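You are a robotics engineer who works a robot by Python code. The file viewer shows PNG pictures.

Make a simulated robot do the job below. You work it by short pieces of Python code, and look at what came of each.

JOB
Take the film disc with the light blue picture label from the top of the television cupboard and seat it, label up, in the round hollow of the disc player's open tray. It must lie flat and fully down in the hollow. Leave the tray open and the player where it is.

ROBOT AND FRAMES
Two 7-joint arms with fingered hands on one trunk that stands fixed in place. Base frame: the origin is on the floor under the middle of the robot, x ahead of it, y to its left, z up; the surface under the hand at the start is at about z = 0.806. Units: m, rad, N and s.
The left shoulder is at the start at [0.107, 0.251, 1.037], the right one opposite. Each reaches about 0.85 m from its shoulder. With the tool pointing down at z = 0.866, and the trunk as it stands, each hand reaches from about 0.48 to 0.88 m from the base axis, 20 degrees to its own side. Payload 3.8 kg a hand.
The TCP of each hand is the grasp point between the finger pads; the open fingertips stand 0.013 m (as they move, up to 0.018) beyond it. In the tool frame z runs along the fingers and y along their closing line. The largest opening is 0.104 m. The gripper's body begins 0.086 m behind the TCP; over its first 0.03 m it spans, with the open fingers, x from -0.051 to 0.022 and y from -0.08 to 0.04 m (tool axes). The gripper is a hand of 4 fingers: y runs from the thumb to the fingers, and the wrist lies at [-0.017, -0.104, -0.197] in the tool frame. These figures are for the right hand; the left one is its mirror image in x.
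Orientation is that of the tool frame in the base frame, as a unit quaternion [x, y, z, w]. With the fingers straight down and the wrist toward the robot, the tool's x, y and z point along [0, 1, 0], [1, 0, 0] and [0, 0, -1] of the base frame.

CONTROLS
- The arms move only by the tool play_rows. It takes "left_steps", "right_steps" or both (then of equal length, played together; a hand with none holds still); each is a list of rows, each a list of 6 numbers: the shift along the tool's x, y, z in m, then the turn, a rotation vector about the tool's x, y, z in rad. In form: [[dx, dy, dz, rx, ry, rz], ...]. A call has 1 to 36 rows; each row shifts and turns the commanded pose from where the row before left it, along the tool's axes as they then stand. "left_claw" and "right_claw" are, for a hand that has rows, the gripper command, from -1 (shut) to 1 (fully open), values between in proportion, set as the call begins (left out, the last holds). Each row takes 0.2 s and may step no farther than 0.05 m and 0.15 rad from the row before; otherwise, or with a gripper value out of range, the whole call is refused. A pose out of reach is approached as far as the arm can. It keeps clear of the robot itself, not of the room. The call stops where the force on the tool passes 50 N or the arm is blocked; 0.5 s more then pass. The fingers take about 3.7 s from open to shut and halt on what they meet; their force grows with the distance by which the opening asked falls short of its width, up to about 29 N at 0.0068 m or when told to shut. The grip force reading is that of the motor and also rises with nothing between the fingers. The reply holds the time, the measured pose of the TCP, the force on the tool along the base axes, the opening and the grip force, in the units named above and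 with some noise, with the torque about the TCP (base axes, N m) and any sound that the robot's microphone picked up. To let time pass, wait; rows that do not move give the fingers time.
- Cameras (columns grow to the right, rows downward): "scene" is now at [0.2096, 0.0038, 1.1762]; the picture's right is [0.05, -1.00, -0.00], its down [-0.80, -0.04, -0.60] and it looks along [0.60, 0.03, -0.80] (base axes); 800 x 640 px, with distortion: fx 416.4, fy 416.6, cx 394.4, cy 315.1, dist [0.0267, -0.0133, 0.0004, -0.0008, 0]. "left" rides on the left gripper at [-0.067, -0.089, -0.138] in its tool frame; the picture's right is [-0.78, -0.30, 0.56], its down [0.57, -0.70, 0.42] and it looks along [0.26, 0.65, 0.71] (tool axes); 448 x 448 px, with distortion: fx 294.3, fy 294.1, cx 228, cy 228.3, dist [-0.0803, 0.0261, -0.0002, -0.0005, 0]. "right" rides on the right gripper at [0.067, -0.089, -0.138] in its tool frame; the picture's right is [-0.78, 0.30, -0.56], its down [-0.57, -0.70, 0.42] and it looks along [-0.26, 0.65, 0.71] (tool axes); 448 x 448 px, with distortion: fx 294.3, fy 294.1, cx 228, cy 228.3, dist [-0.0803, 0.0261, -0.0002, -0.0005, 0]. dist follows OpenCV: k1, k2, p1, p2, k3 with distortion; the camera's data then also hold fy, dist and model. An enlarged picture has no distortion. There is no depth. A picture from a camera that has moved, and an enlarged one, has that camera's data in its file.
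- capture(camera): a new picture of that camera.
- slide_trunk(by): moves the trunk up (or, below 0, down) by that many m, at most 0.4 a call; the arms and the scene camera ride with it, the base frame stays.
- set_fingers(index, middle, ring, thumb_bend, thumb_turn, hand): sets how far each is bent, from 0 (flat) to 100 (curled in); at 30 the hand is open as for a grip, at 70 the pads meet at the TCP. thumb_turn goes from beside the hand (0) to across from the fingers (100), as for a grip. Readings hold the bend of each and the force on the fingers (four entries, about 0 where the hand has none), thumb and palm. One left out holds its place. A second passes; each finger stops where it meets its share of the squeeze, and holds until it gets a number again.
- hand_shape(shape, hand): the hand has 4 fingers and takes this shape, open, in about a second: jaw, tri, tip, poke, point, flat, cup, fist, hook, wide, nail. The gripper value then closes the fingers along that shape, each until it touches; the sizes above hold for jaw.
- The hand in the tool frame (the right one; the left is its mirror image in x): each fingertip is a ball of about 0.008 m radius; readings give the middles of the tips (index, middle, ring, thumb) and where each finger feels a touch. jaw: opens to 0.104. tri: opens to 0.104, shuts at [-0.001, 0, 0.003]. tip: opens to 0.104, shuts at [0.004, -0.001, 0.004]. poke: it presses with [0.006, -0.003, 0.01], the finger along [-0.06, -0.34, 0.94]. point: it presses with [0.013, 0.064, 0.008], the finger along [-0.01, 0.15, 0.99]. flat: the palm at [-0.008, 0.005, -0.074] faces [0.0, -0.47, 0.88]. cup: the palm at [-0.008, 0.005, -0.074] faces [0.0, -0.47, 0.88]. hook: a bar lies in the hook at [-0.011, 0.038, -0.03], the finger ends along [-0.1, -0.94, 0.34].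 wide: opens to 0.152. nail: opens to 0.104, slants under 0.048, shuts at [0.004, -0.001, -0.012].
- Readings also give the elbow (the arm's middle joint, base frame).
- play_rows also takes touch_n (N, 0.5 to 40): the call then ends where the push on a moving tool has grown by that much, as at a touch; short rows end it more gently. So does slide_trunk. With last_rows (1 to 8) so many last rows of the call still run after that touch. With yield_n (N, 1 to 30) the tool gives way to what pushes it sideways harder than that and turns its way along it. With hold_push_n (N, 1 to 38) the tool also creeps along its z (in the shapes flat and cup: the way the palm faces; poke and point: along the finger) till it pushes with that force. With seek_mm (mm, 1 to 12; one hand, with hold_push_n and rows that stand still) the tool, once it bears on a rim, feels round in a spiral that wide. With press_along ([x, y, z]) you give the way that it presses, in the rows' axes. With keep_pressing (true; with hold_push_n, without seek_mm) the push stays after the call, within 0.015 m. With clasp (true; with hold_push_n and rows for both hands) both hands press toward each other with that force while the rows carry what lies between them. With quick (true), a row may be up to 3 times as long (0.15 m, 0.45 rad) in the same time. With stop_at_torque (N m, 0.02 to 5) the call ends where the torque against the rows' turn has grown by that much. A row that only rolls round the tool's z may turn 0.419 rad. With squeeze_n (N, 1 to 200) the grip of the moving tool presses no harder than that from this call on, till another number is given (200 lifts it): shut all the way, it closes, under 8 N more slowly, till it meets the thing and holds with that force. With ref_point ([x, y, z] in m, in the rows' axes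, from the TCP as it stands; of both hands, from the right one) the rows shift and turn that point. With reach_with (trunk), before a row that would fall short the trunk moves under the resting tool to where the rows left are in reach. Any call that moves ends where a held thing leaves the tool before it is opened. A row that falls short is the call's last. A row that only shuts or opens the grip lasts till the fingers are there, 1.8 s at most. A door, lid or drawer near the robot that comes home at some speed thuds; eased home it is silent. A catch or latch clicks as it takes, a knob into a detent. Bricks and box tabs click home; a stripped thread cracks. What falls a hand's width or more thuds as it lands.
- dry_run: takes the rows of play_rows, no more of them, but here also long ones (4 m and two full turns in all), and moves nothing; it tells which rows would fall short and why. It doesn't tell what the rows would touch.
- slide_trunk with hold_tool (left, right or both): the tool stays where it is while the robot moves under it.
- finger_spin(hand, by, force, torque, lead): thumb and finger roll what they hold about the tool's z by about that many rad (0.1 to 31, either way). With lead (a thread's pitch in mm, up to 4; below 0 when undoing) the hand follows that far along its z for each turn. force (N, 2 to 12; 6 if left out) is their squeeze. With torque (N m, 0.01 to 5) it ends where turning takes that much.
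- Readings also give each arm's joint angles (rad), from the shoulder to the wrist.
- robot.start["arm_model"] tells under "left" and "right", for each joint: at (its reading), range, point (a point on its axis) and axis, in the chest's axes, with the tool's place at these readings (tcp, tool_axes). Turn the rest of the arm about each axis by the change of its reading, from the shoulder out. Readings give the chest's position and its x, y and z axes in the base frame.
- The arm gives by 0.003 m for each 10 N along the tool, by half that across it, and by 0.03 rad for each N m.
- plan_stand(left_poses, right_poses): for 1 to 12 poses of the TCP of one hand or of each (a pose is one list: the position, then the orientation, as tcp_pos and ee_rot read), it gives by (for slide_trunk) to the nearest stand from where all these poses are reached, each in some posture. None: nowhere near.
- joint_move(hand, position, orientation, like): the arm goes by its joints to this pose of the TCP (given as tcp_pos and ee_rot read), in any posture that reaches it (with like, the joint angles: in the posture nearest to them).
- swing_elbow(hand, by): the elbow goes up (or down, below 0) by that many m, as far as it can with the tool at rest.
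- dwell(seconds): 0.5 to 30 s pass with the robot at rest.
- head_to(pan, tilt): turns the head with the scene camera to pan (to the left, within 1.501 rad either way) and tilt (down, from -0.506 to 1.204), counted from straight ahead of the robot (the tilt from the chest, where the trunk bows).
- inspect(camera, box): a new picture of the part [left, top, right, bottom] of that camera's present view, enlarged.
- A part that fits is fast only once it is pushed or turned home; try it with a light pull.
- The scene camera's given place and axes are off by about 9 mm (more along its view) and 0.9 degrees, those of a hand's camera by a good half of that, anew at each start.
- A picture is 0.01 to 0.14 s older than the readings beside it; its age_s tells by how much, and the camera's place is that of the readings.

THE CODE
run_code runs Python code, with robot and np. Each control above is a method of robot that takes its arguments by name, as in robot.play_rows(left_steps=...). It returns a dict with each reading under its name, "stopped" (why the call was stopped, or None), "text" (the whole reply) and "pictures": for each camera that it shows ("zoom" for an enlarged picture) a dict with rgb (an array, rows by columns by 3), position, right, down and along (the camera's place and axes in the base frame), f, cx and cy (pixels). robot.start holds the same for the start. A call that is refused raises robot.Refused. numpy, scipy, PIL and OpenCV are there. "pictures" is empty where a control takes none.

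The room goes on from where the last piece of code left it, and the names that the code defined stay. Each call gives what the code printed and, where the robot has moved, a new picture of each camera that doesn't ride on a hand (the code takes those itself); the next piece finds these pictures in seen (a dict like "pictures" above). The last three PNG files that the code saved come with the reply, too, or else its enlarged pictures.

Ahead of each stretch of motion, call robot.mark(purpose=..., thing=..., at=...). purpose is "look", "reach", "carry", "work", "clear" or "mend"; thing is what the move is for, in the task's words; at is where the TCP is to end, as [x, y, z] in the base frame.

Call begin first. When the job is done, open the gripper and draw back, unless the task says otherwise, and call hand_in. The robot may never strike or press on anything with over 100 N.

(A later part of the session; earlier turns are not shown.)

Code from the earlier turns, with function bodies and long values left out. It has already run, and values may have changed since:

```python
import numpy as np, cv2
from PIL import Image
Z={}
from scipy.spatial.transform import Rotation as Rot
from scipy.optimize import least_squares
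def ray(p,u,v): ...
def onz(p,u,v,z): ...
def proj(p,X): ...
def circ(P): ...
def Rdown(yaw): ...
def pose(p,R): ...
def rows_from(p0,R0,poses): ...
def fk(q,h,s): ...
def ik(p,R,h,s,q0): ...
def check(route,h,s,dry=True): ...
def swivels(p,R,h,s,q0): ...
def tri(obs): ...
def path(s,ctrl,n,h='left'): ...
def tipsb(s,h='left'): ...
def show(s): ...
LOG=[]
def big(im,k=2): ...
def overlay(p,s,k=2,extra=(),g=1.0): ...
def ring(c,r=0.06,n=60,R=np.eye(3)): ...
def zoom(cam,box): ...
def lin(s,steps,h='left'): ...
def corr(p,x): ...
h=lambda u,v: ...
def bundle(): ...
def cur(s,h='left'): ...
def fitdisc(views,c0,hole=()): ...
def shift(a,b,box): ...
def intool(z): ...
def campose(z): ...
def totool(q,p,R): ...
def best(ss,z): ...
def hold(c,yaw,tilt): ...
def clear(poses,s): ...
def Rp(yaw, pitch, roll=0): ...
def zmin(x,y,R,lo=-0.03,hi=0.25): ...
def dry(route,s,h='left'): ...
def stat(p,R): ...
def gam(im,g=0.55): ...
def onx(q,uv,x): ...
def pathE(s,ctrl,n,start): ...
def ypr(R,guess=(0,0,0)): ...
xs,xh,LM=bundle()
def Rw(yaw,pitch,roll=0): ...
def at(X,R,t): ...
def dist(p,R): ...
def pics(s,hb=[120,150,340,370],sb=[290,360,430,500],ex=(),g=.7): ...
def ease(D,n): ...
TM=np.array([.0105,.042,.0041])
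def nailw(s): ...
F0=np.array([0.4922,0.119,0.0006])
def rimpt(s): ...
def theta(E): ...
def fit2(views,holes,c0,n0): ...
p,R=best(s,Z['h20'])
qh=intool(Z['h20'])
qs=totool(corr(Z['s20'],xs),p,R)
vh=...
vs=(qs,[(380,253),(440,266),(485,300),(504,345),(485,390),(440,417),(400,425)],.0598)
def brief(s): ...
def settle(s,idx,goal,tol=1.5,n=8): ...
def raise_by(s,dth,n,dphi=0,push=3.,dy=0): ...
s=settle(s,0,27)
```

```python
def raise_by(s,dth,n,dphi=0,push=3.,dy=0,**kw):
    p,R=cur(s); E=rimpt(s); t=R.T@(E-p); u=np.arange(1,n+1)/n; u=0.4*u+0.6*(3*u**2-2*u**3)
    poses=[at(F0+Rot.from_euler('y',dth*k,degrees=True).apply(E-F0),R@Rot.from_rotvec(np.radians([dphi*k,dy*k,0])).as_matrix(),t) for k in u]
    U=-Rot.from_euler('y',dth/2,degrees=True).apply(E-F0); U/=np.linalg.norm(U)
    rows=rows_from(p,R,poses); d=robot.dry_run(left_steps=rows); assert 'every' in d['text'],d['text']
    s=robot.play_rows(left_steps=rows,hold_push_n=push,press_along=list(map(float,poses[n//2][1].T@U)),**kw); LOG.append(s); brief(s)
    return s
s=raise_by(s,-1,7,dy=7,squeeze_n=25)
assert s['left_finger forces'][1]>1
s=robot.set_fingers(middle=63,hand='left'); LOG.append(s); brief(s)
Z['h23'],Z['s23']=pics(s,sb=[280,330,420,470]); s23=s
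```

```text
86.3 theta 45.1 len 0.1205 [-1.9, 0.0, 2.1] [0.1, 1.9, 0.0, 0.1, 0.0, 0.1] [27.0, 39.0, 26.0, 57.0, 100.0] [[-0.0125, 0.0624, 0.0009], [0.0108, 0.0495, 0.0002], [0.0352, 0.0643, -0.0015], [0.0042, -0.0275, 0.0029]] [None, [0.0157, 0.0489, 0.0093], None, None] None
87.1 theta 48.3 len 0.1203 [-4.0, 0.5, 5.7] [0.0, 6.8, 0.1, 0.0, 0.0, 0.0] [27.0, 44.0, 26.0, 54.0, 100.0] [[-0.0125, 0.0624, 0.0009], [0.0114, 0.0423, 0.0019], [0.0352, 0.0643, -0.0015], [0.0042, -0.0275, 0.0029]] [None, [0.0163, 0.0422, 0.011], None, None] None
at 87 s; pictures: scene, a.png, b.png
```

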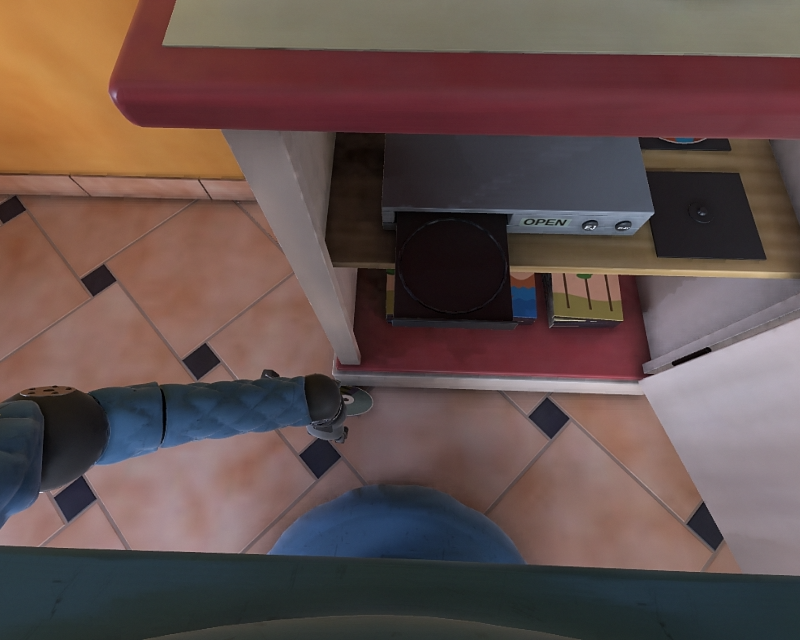

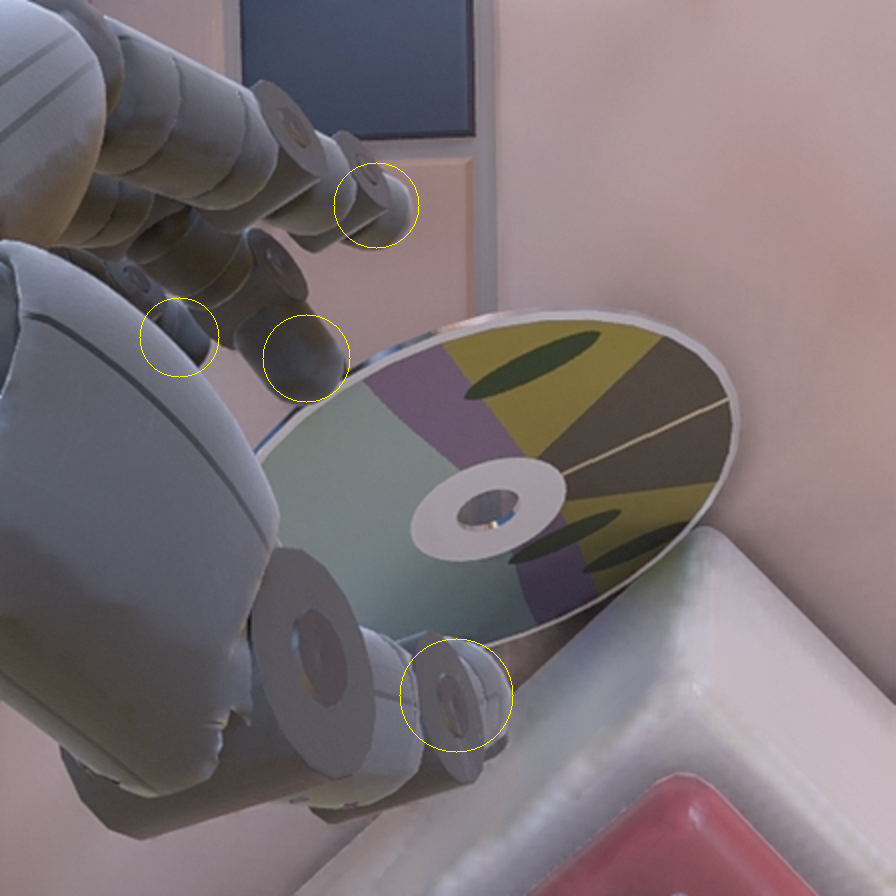

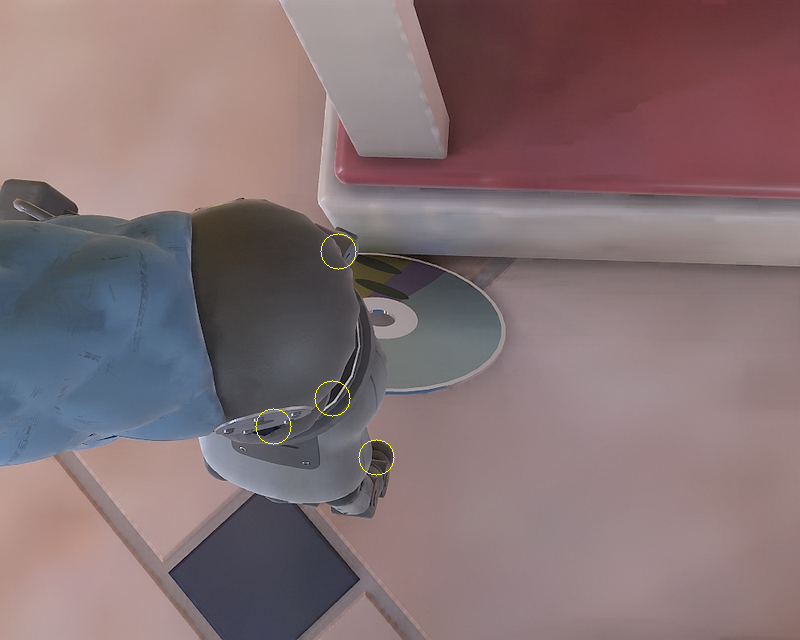

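```python
def still(s,n,push=3.5):
    p,R=cur(s); U=F0-rimpt(s); U/=np.linalg.norm(U)
    s=robot.play_rows(left_steps=[[0.]*6]*n,hold_push_n=push,press_along=list(map(float,R.T@U))); LOG.append(s); brief(s); return s
for i in range(3):
    s=still(s,6)
    if s['left_finger forces'][1]<0.5 or s['left_bend'][1]>=61: break
Z['h24'],Z['s24']=pics(s,sb=[280,330,420,470]); s24=s
Z['h24z']=zoom('left',[175,215,255,295]); Image.fromarray(big(gam(Z['h24z']['rgb'],.5))).save('c.png')
```

```text
88.8 theta 48.5 len 0.1201 [-2.8, 0.1, 3.7] [0.1, 3.9, 0.0, 0.0, 0.0, 0.0] [27.0, 44.0, 26.0, 54.0, 100.0] [[-0.0125, 0.0624, 0.0009], [0.0111, 0.0424, 0.0034], [0.0352, 0.0643, -0.0015], [0.0042, -0.0275, 0.0029]] [None, [0.0161, 0.0418, 0.0124], None, None] None
90.2 theta 48.4 len 0.1201 [-2.4, 1.2, 2.4] [0.0, 3.6, 0.0, 0.1, 0.0, 0.0] [27.0, 44.0, 26.0, 54.0, 100.0] [[-0.0125, 0.0624, 0.0009], [0.0111, 0.0424, 0.0034], [0.0352, 0.0643, -0.0015], [0.0042, -0.0275, 0.0029]] [None, [0.0163, 0.0418, 0.0115], None, None] None
91.6 theta 48.4 len 0.1201 [-2.2, 1.4, 3.4] [0.0, 3.6, 0.0, 0.1, 0.1, 0.0] [27.0, 44.0, 26.0, 54.0, 100.0] [[-0.0125, 0.0624, 0.0009], [0.0111, 0.0424, 0.0034], [0.0352, 0.0643, -0.0015], [0.0042, -0.0275, 0.0029]] [None, [0.0162, 0.0421, 0.0118], None, None] None
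at 92 s; pictures: scene, a.png, b.png, c.png
```

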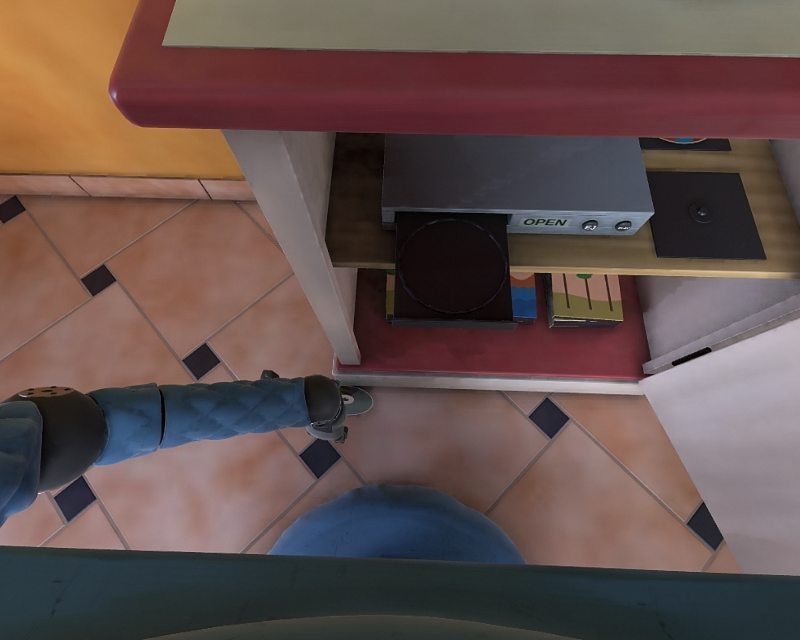

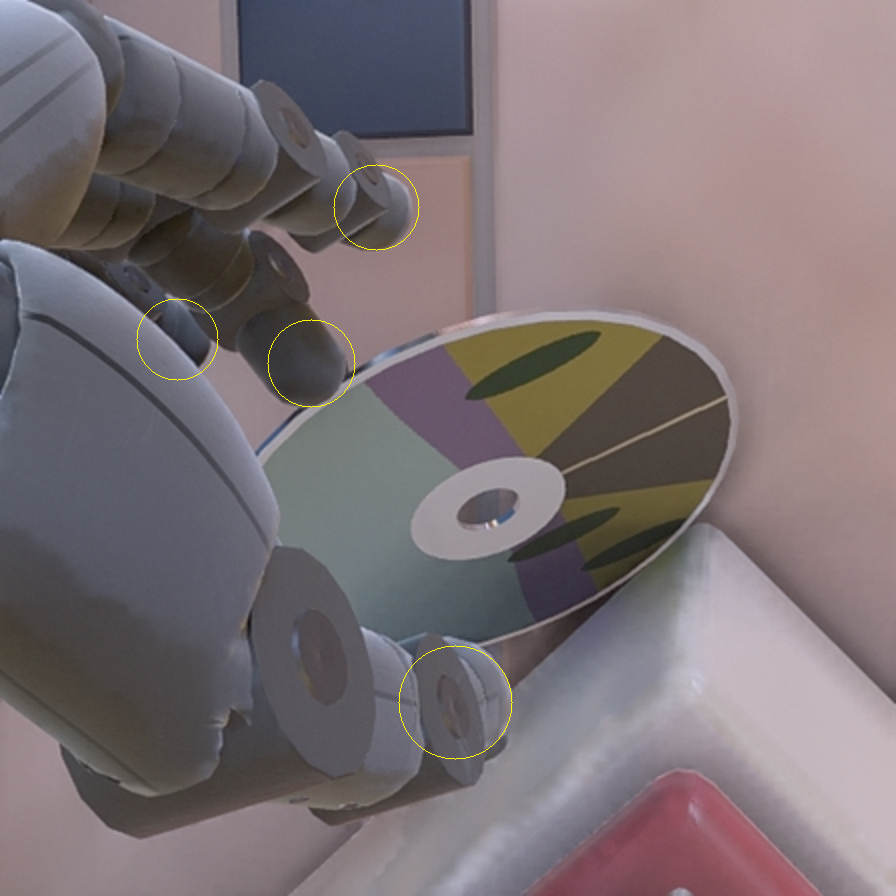

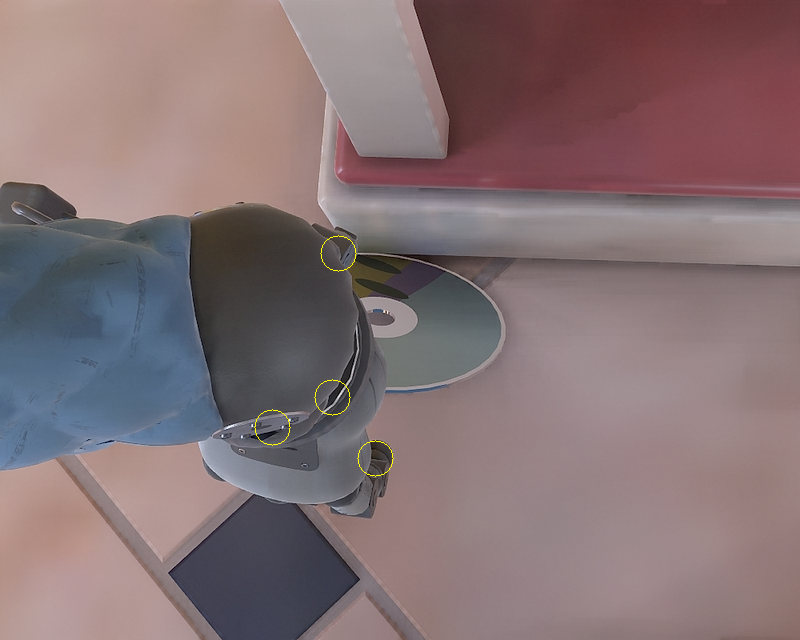

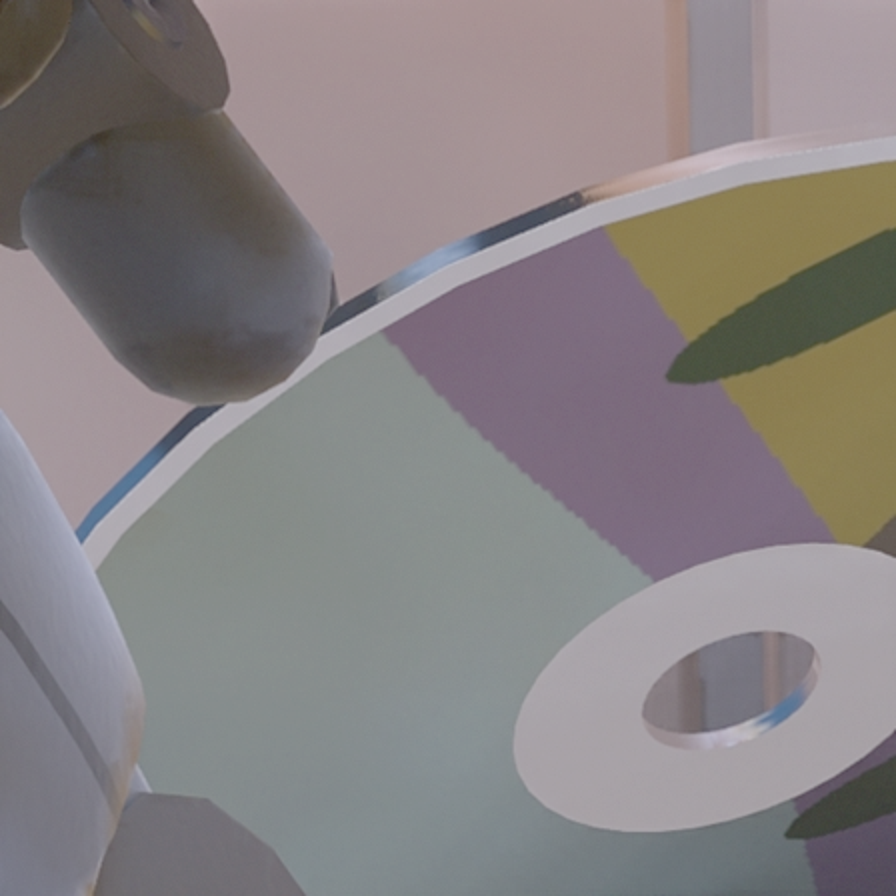

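```python
s=robot.set_fingers(middle=63,hand='left'); LOG.append(s); brief(s)
if s['left_finger forces'][1]>0.5:
    s=still(s,6,3)
Z['h24'],Z['s24']=pics(s,sb=[280,330,420,470]); s24=s
Z['h24z']=zoom('left',[175,215,255,295]); Image.fromarray(big(gam(Z['h24z']['rgb'],.5))).save('c.png')
```

```text
92.5 theta 54.1 len 0.1189 [-1.6, -0.1, 2.7] [0.1, 3.7, 0.0, 0.0, 0.0, 0.0] [27.0, 52.0, 26.0, 52.0, 100.0] [[-0.0125, 0.0624, 0.0009], [0.0114, 0.0317, 0.0042], [0.0352, 0.0643, -0.0015], [0.0042, -0.0275, 0.0029]] [None, [0.0159, 0.0302, 0.0111], None, None] None
94.2 theta 58.5 len 0.1201 [-0.1, 1.4, -0.1] [0.1, 0.1, 0.0, 0.0, 0.1, 0.0] [27.0, 59.0, 26.0, 50.0, 100.0] [[-0.0125, 0.0624, 0.0009], [0.0109, 0.0224, 0.0033], [0.0352, 0.0643, -0.0015], [0.0042, -0.0275, 0.0029]] None None
at 95 s; pictures: scene, a.png, b.png, c.png
```

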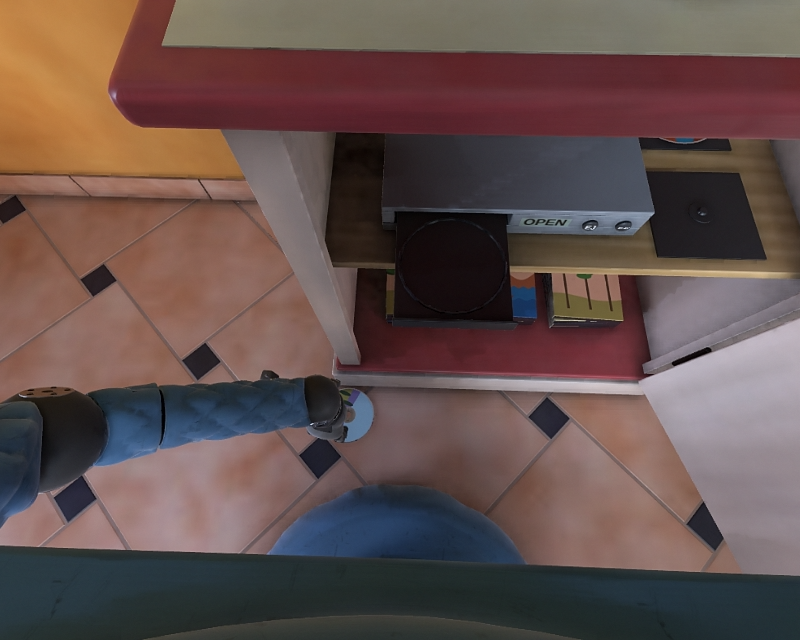

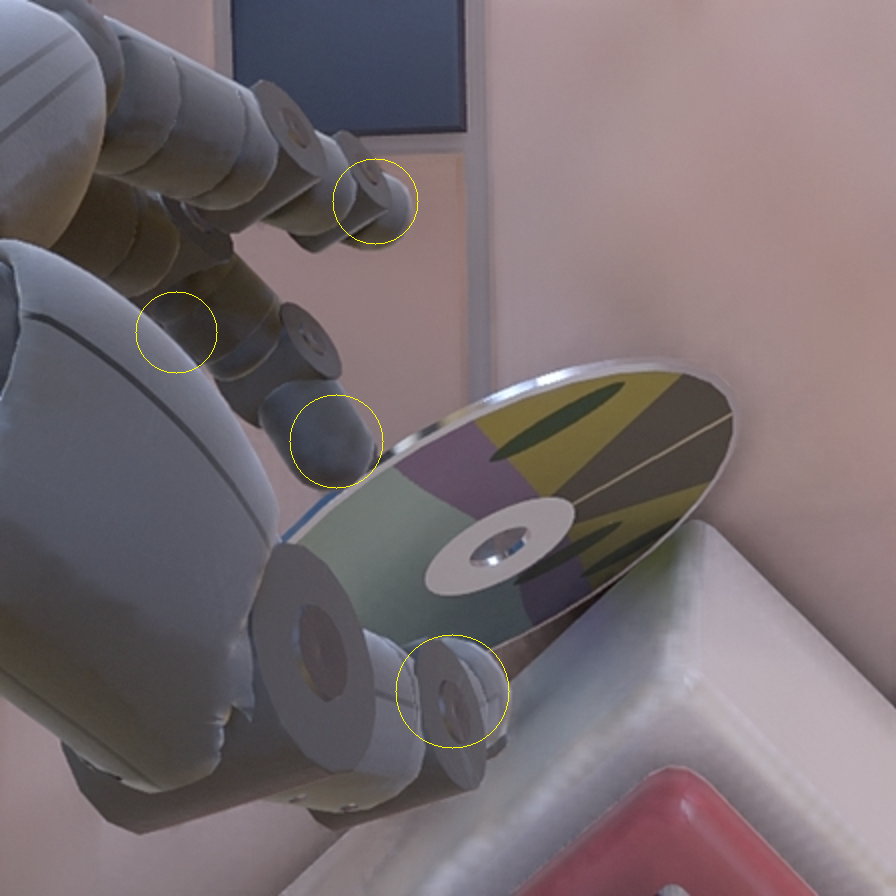

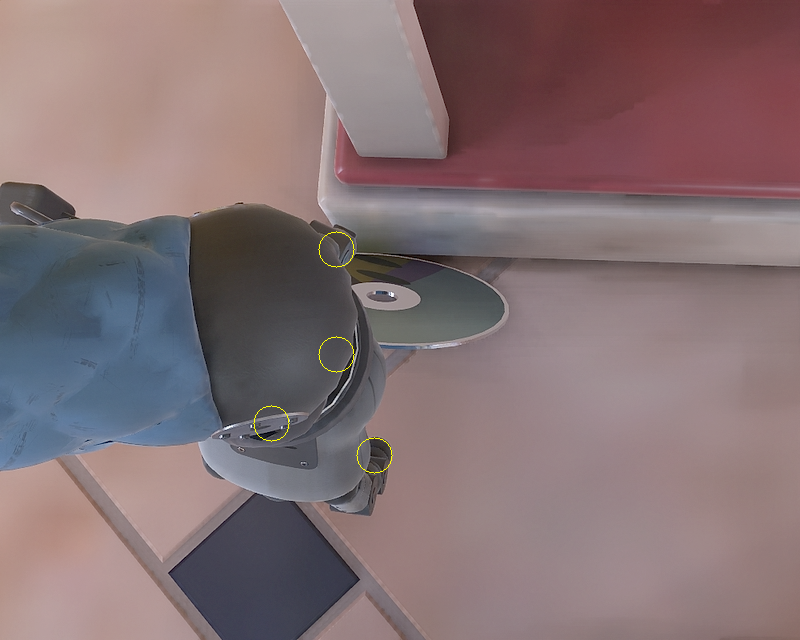

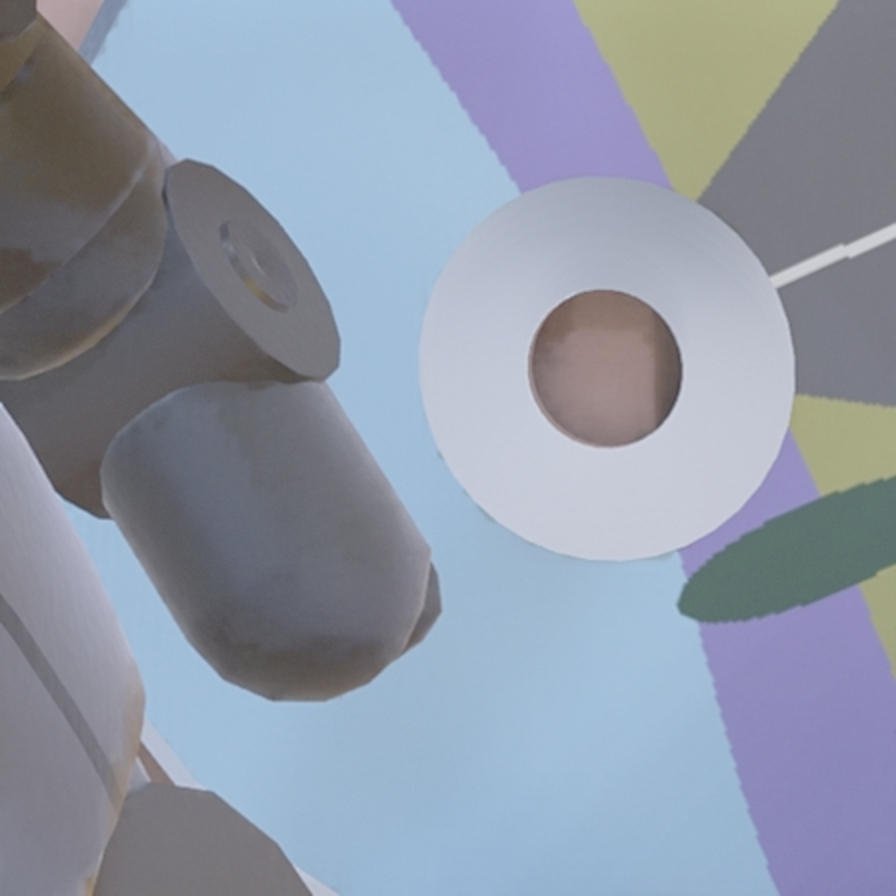

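```python
s=robot.set_fingers(index=53,middle=44,ring=53,hand='left'); LOG.append(s); brief(s)
Z['h25'],Z['s25']=pics(s,sb=[290,360,430,500],ex=[ring([.432,.119,.0012])]); s25=s
```

```text
96.5 theta 49.3 len 0.1194 [0.1, 0.2, 0.4] [0.0, 0.1, 0.0, 0.0, 0.0, 0.1] [47.0, 44.0, 49.0, 52.0, 100.0] [[-0.01, 0.0355, 0.0051], [0.0114, 0.0417, 0.0034], [0.0321, 0.034, 0.0022], [0.0042, -0.0275, 0.0029]] None None
at 96 s; pictures: scene, a.png, b.png
```

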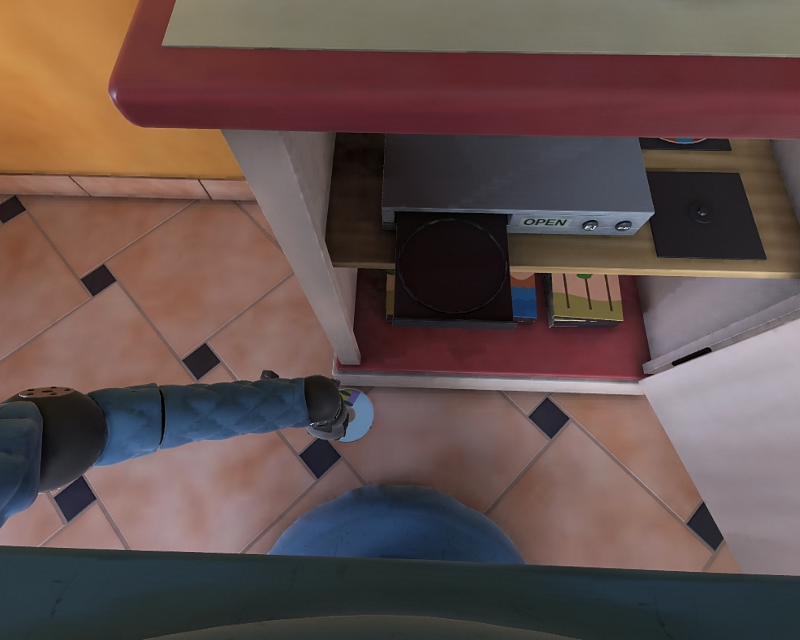

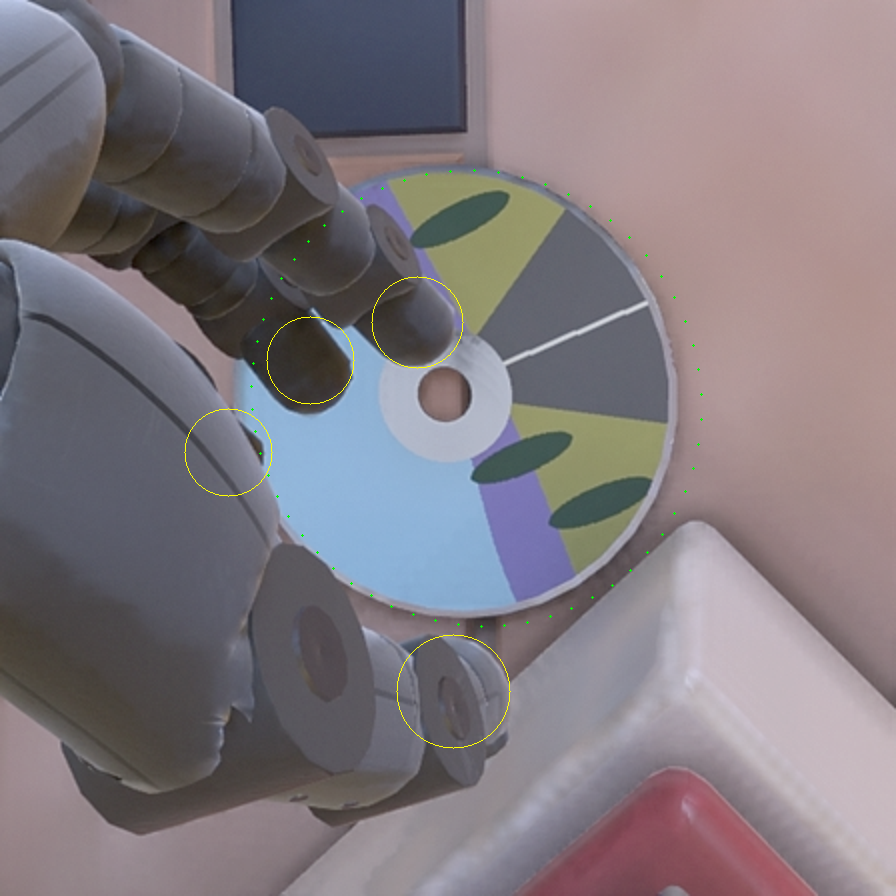

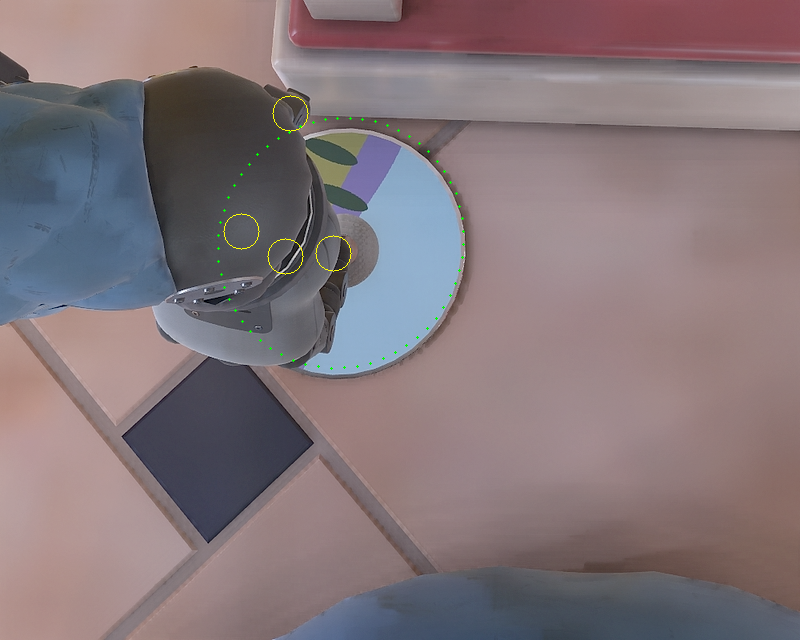

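```python
Cf=np.r_[circ([onz(corr(Z['s25'],xs),u,v,.0012) for u,v in [(340,128),(420,158),(466,250),(430,335),(340,376)]])[0],.0012]; print(Cf)
p,R=cur(s); RN=Rw(-10,38); P=at([Cf[0]-0.072,Cf[1]+0.009,0.0135],RN,TM)
robot.mark(purpose='mend',thing='fallen film disc: get a fingernail under its rim',at=list(map(float,P[0]+[0.015,0,-.006])))
rows,poses=path(s,[(P[0]+[0.005,0,.03],RN),P],10)
d=dry(poses+[at([Cf[0]-0.072,Cf[1]+0.009,0.006],RN,TM),at([.374,Cf[1]+0.008,0.006],RN,TM)],s); print(d); assert 'every' in d
s=robot.play_rows(left_steps=rows,squeeze_n=10); LOG.append(s); print(tipsb(s),s['stopped'])
s=robot.play_rows(left_steps=lin(s,[[0,0,-0.0015]]*9),touch_n=2.0); LOG.append(s); print(tipsb(s)[1],s.get('left_touch'),s['left_finger forces'],s['stopped'])
p,R=cur(s); dx=0.3715-tipsb(s)[1][0]
s=robot.play_rows(left_steps=[[0.]*6]+lin(s,ease([dx,-0.001,0],9))+[[0.]*6],hold_push_n=2.5,press_along=list(map(float,R.T@[0,0,-1]))); LOG.append(s); brief(s); print(tipsb(s))
Z['h26'],Z['s26']=pics(s,ex=[ring(Cf)])
Image.fromarray(big(gam(zoom('left',[165,205,245,285])['rgb'],.5))).save('c.png')
```

```text
[0.4271 0.1175 0.0012]
every row is in reach
[[0.3695 0.1442 0.0216]
 [0.3564 0.1265 0.0149]
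 [0.3599 0.1054 0.025 ]
 [0.4113 0.1245 0.0576]] None
[0.3545 0.1261 0.0094] [None, [0.0113, 0.0461, 0.0103], None, None] [0.1, 2.5, 0.0, 0.1, 0.0, 0.0] stopped in row 7 (left hand): the force on the tool changed by as much as was asked; the commanded pose now lies on the row's line, as far along as the tool got
103.5 theta -0.4 len 0.1225 [-2.5, -0.2, 3.0] [0.0, 4.4, 0.1, 0.1, 0.0, 0.0] [53.0, 41.0, 53.0, 54.0, 100.0] [[-0.0082, 0.0297, 0.0042], [0.011, 0.0451, 0.0035], [0.0316, 0.03, -0.0004], [0.0042, -0.0275, 0.0029]] [None, [0.0113, 0.0492, 0.0105], None, None] None
[[0.3822 0.1426 0.0165]
 [0.3664 0.1258 0.0077]
 [0.3724 0.1039 0.02  ]
 [0.424  0.1229 0.0523]]
at 103 s; pictures: scene, a.png, b.png, c.png
```

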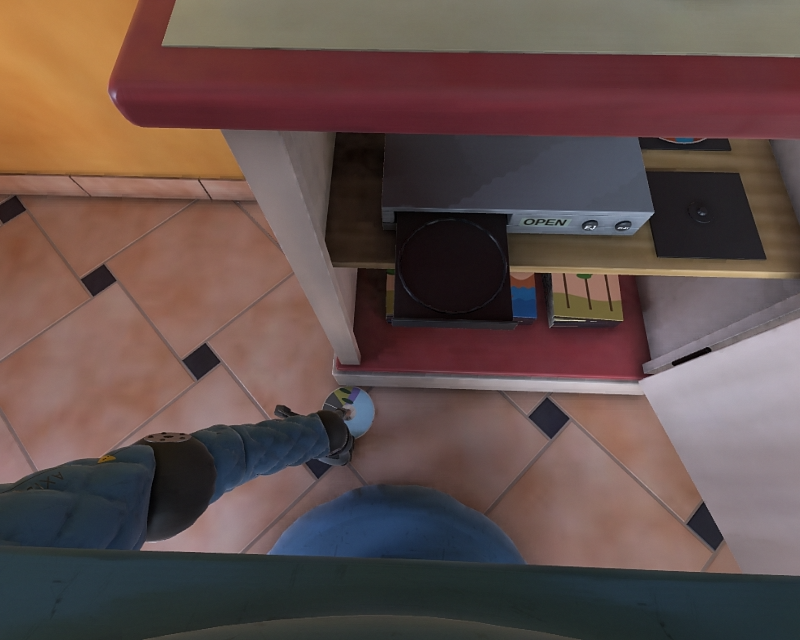

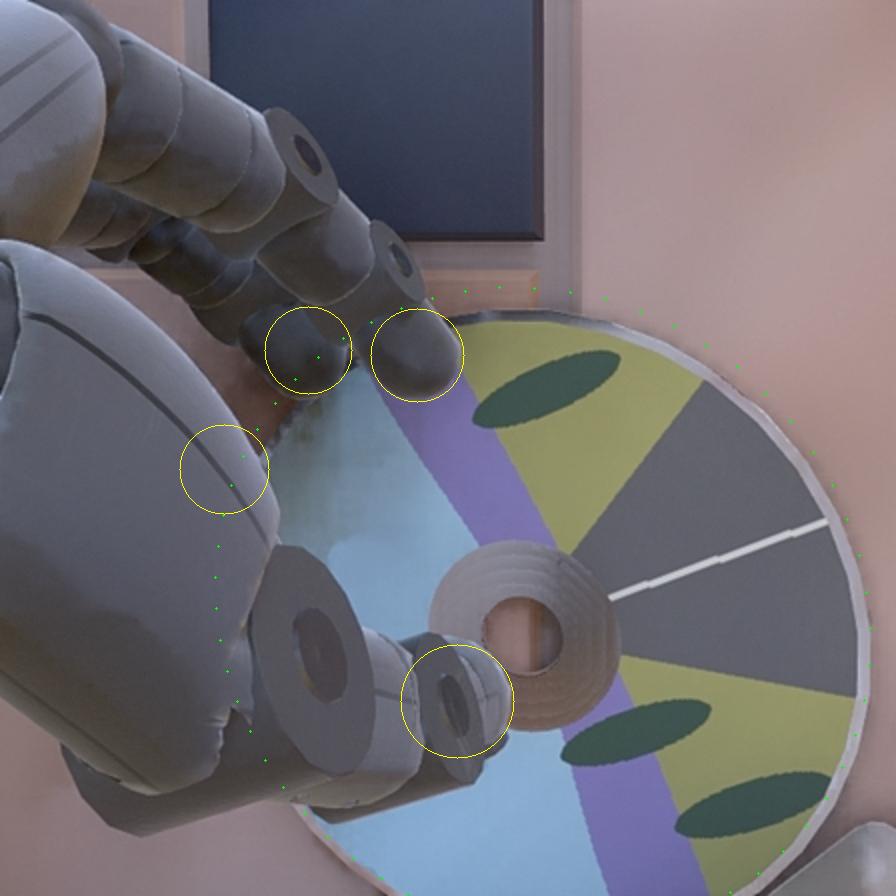

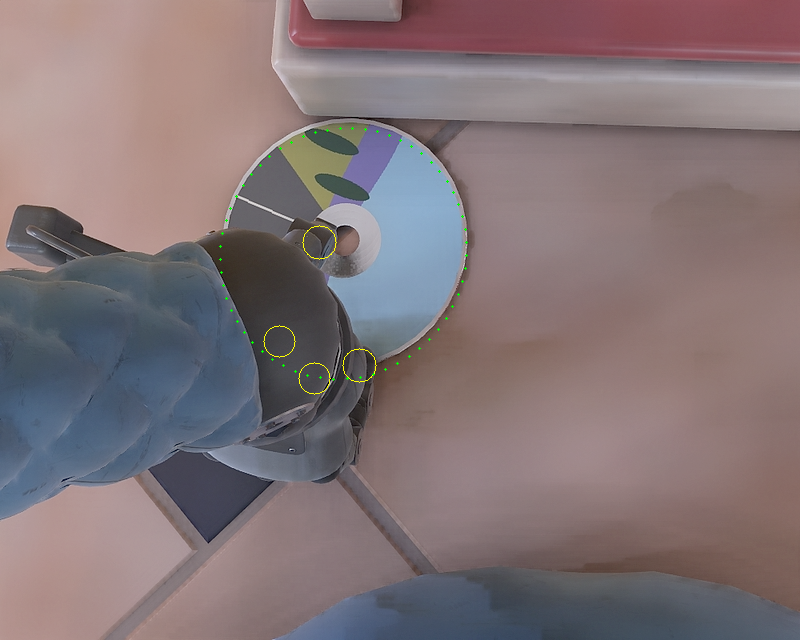

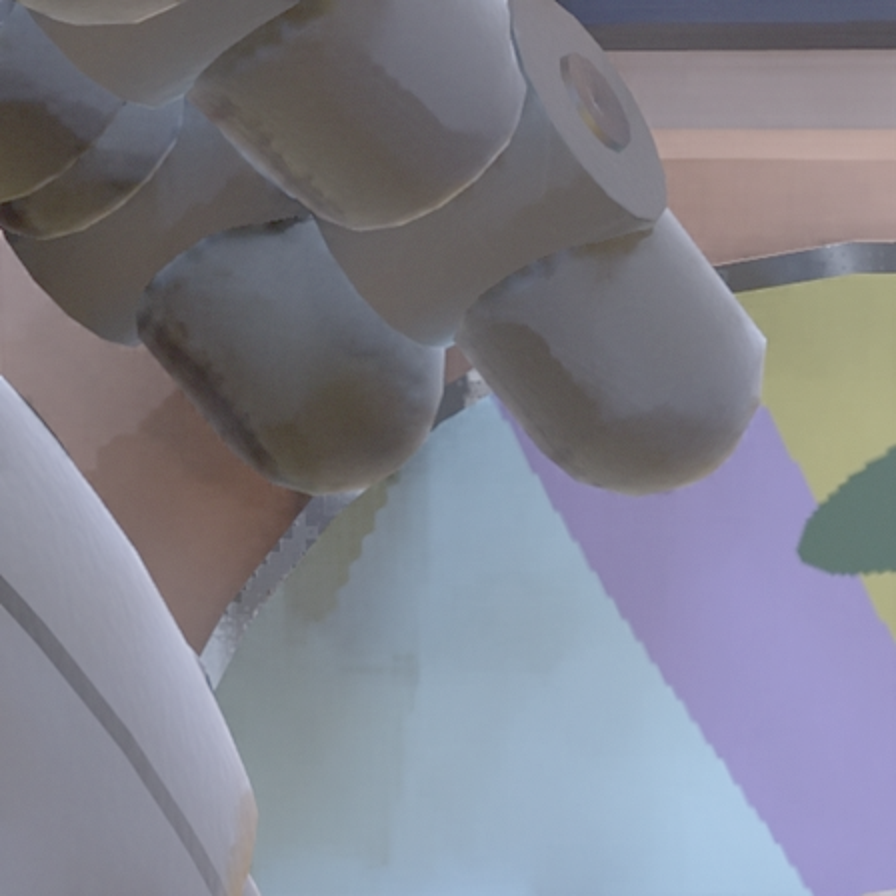

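```python
F0=np.array([0.4922,0.1168,0.0006])
p,R=cur(s); U=np.array([np.cos(np.radians(-4)),np.sin(np.radians(-4)),0])
robot.mark(purpose='mend',thing='fallen film disc: tilt it up against the plinth',at=list(map(float,p+[0.06,0,0.12])))
s=robot.play_rows(left_steps=lin(s,[[0.0008,0,.0005],[0.0002,0,.002],[0.0002,0,.003],[0.0002,0,.003],[0.0003,0,.003]]),hold_push_n=3.5,press_along=list(map(float,R.T@U))); LOG.append(s); brief(s)
for i in range(2):
    if s['left_finger forces'][1]>1: s=raise_by(s,18,10,dy=-1.5)
Z['h27'],Z['s27']=pics(s,sb=[280,330,420,470]); s27=s
```

```text
105.0 theta 3.1 len 0.1217 [-2.3, 0.3, 0.0] [0.0, 1.6, 0.0, 0.0, 0.0, 0.1] [53.0, 38.0, 53.0, 54.0, 100.0] [[-0.0082, 0.0297, 0.0042], [0.0107, 0.0496, 0.0037], [0.0316, 0.03, -0.0004], [0.0042, -0.0275, 0.0029]] [None, [0.0119, 0.0499, 0.0142], None, None] None
107.3 theta 21.0 len 0.1214 [-0.7, 0.1, 0.7] [0.0, 1.2, 0.0, 0.1, 0.1, 0.1] [53.0, 36.0, 53.0, 54.0, 100.0] [[-0.0082, 0.0297, 0.0042], [0.0112, 0.0529, 0.0037], [0.0316, 0.03, -0.0004], [0.0042, -0.0275, 0.0029]] [None, [0.0154, 0.0548, 0.0118], None, None] None
109.7 theta 36.8 len 0.1202 [-1.1, 0.4, 1.6] [0.0, 1.7, 0.1, 0.0, 0.0, 0.0] [53.0, 32.0, 53.0, 53.0, 100.0] [[-0.0082, 0.0297, 0.0042], [0.0114, 0.058, 0.0026], [0.0316, 0.03, -0.0004], [0.0042, -0.0275, 0.0029]] [None, [0.0158, 0.059, 0.0108], None, None] None
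at 110 s; pictures: scene, a.png, b.png
```

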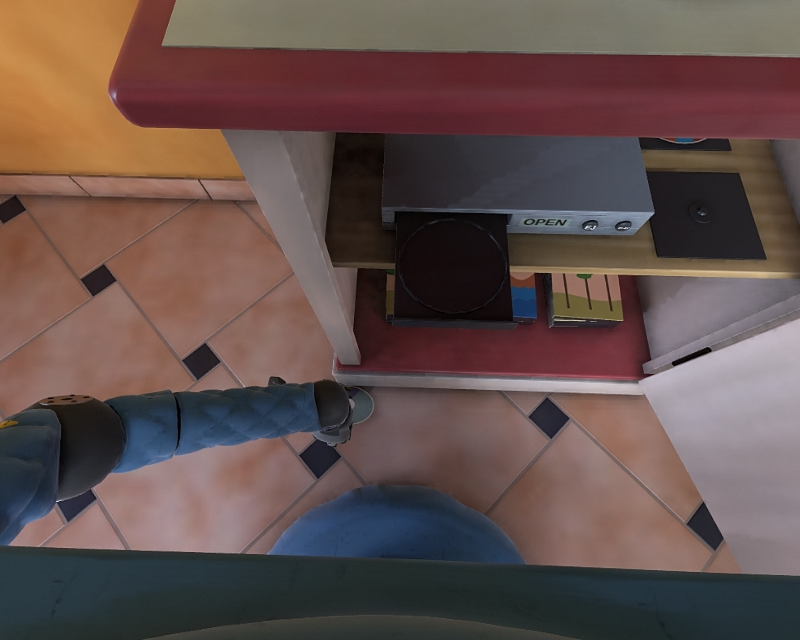

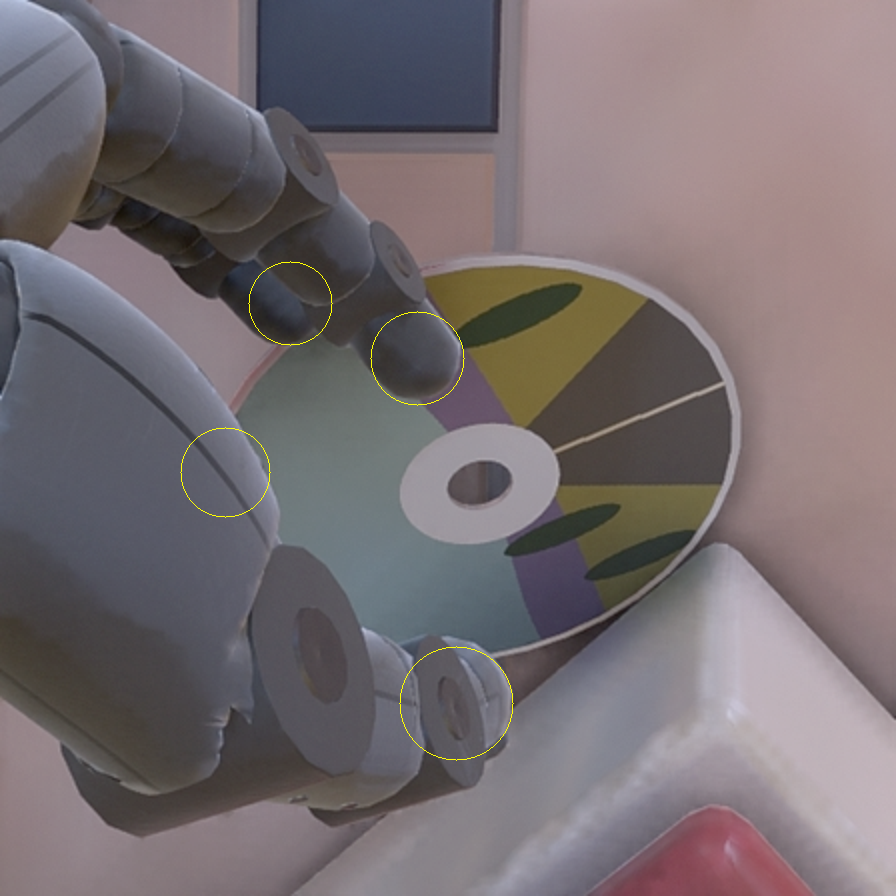

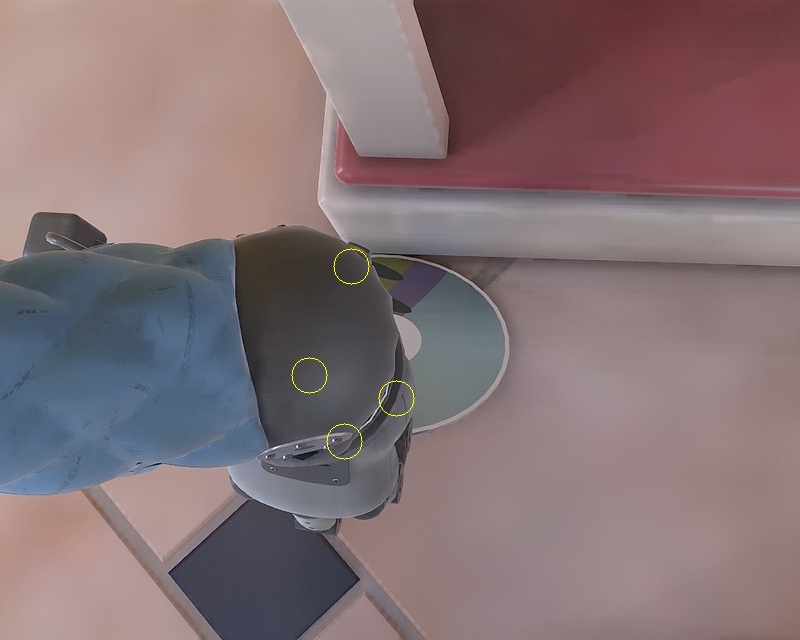

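```python
s=robot.set_fingers(index=27,middle=34,ring=27,hand='left'); LOG.append(s); brief(s)
if s['left_finger forces'][1]>0.7: s=raise_by(s,13,10,squeeze_n=25)
Z['h28'],Z['s28']=pics(s,sb=[280,330,420,470]); s28=s
Z['h28z']=zoom('left',[160,185,240,265]); Image.fromarray(big(gam(Z['h28z']['rgb'],.5))).save('c.png')
```

```text
110.9 theta 37.0 len 0.1195 [-3.8, 0.5, 2.2] [0.1, 4.7, 0.1, 0.0, 0.1, 0.1] [41.0, 32.0, 38.0, 51.0, 100.0] [[-0.0115, 0.0453, 0.0048], [0.0119, 0.057, 0.0046], [0.0339, 0.0502, 0.0008], [0.0042, -0.0275, 0.0029]] [None, [0.0157, 0.059, 0.013], None, None] None
113.4 theta 52.4 len 0.1214 [-2.2, 0.1, 2.7] [0.0, 3.2, 0.0, 0.0, 0.0, 0.0] [27.0, 35.0, 27.0, 59.0, 100.0] [[-0.013, 0.0632, 0.0006], [0.0106, 0.0524, 0.0048], [0.0353, 0.0628, -0.0011], [0.0042, -0.0275, 0.0029]] [None, [0.0157, 0.0543, 0.0139], None, None] None
at 113 s; pictures: scene, a.png, b.png, c.png
```

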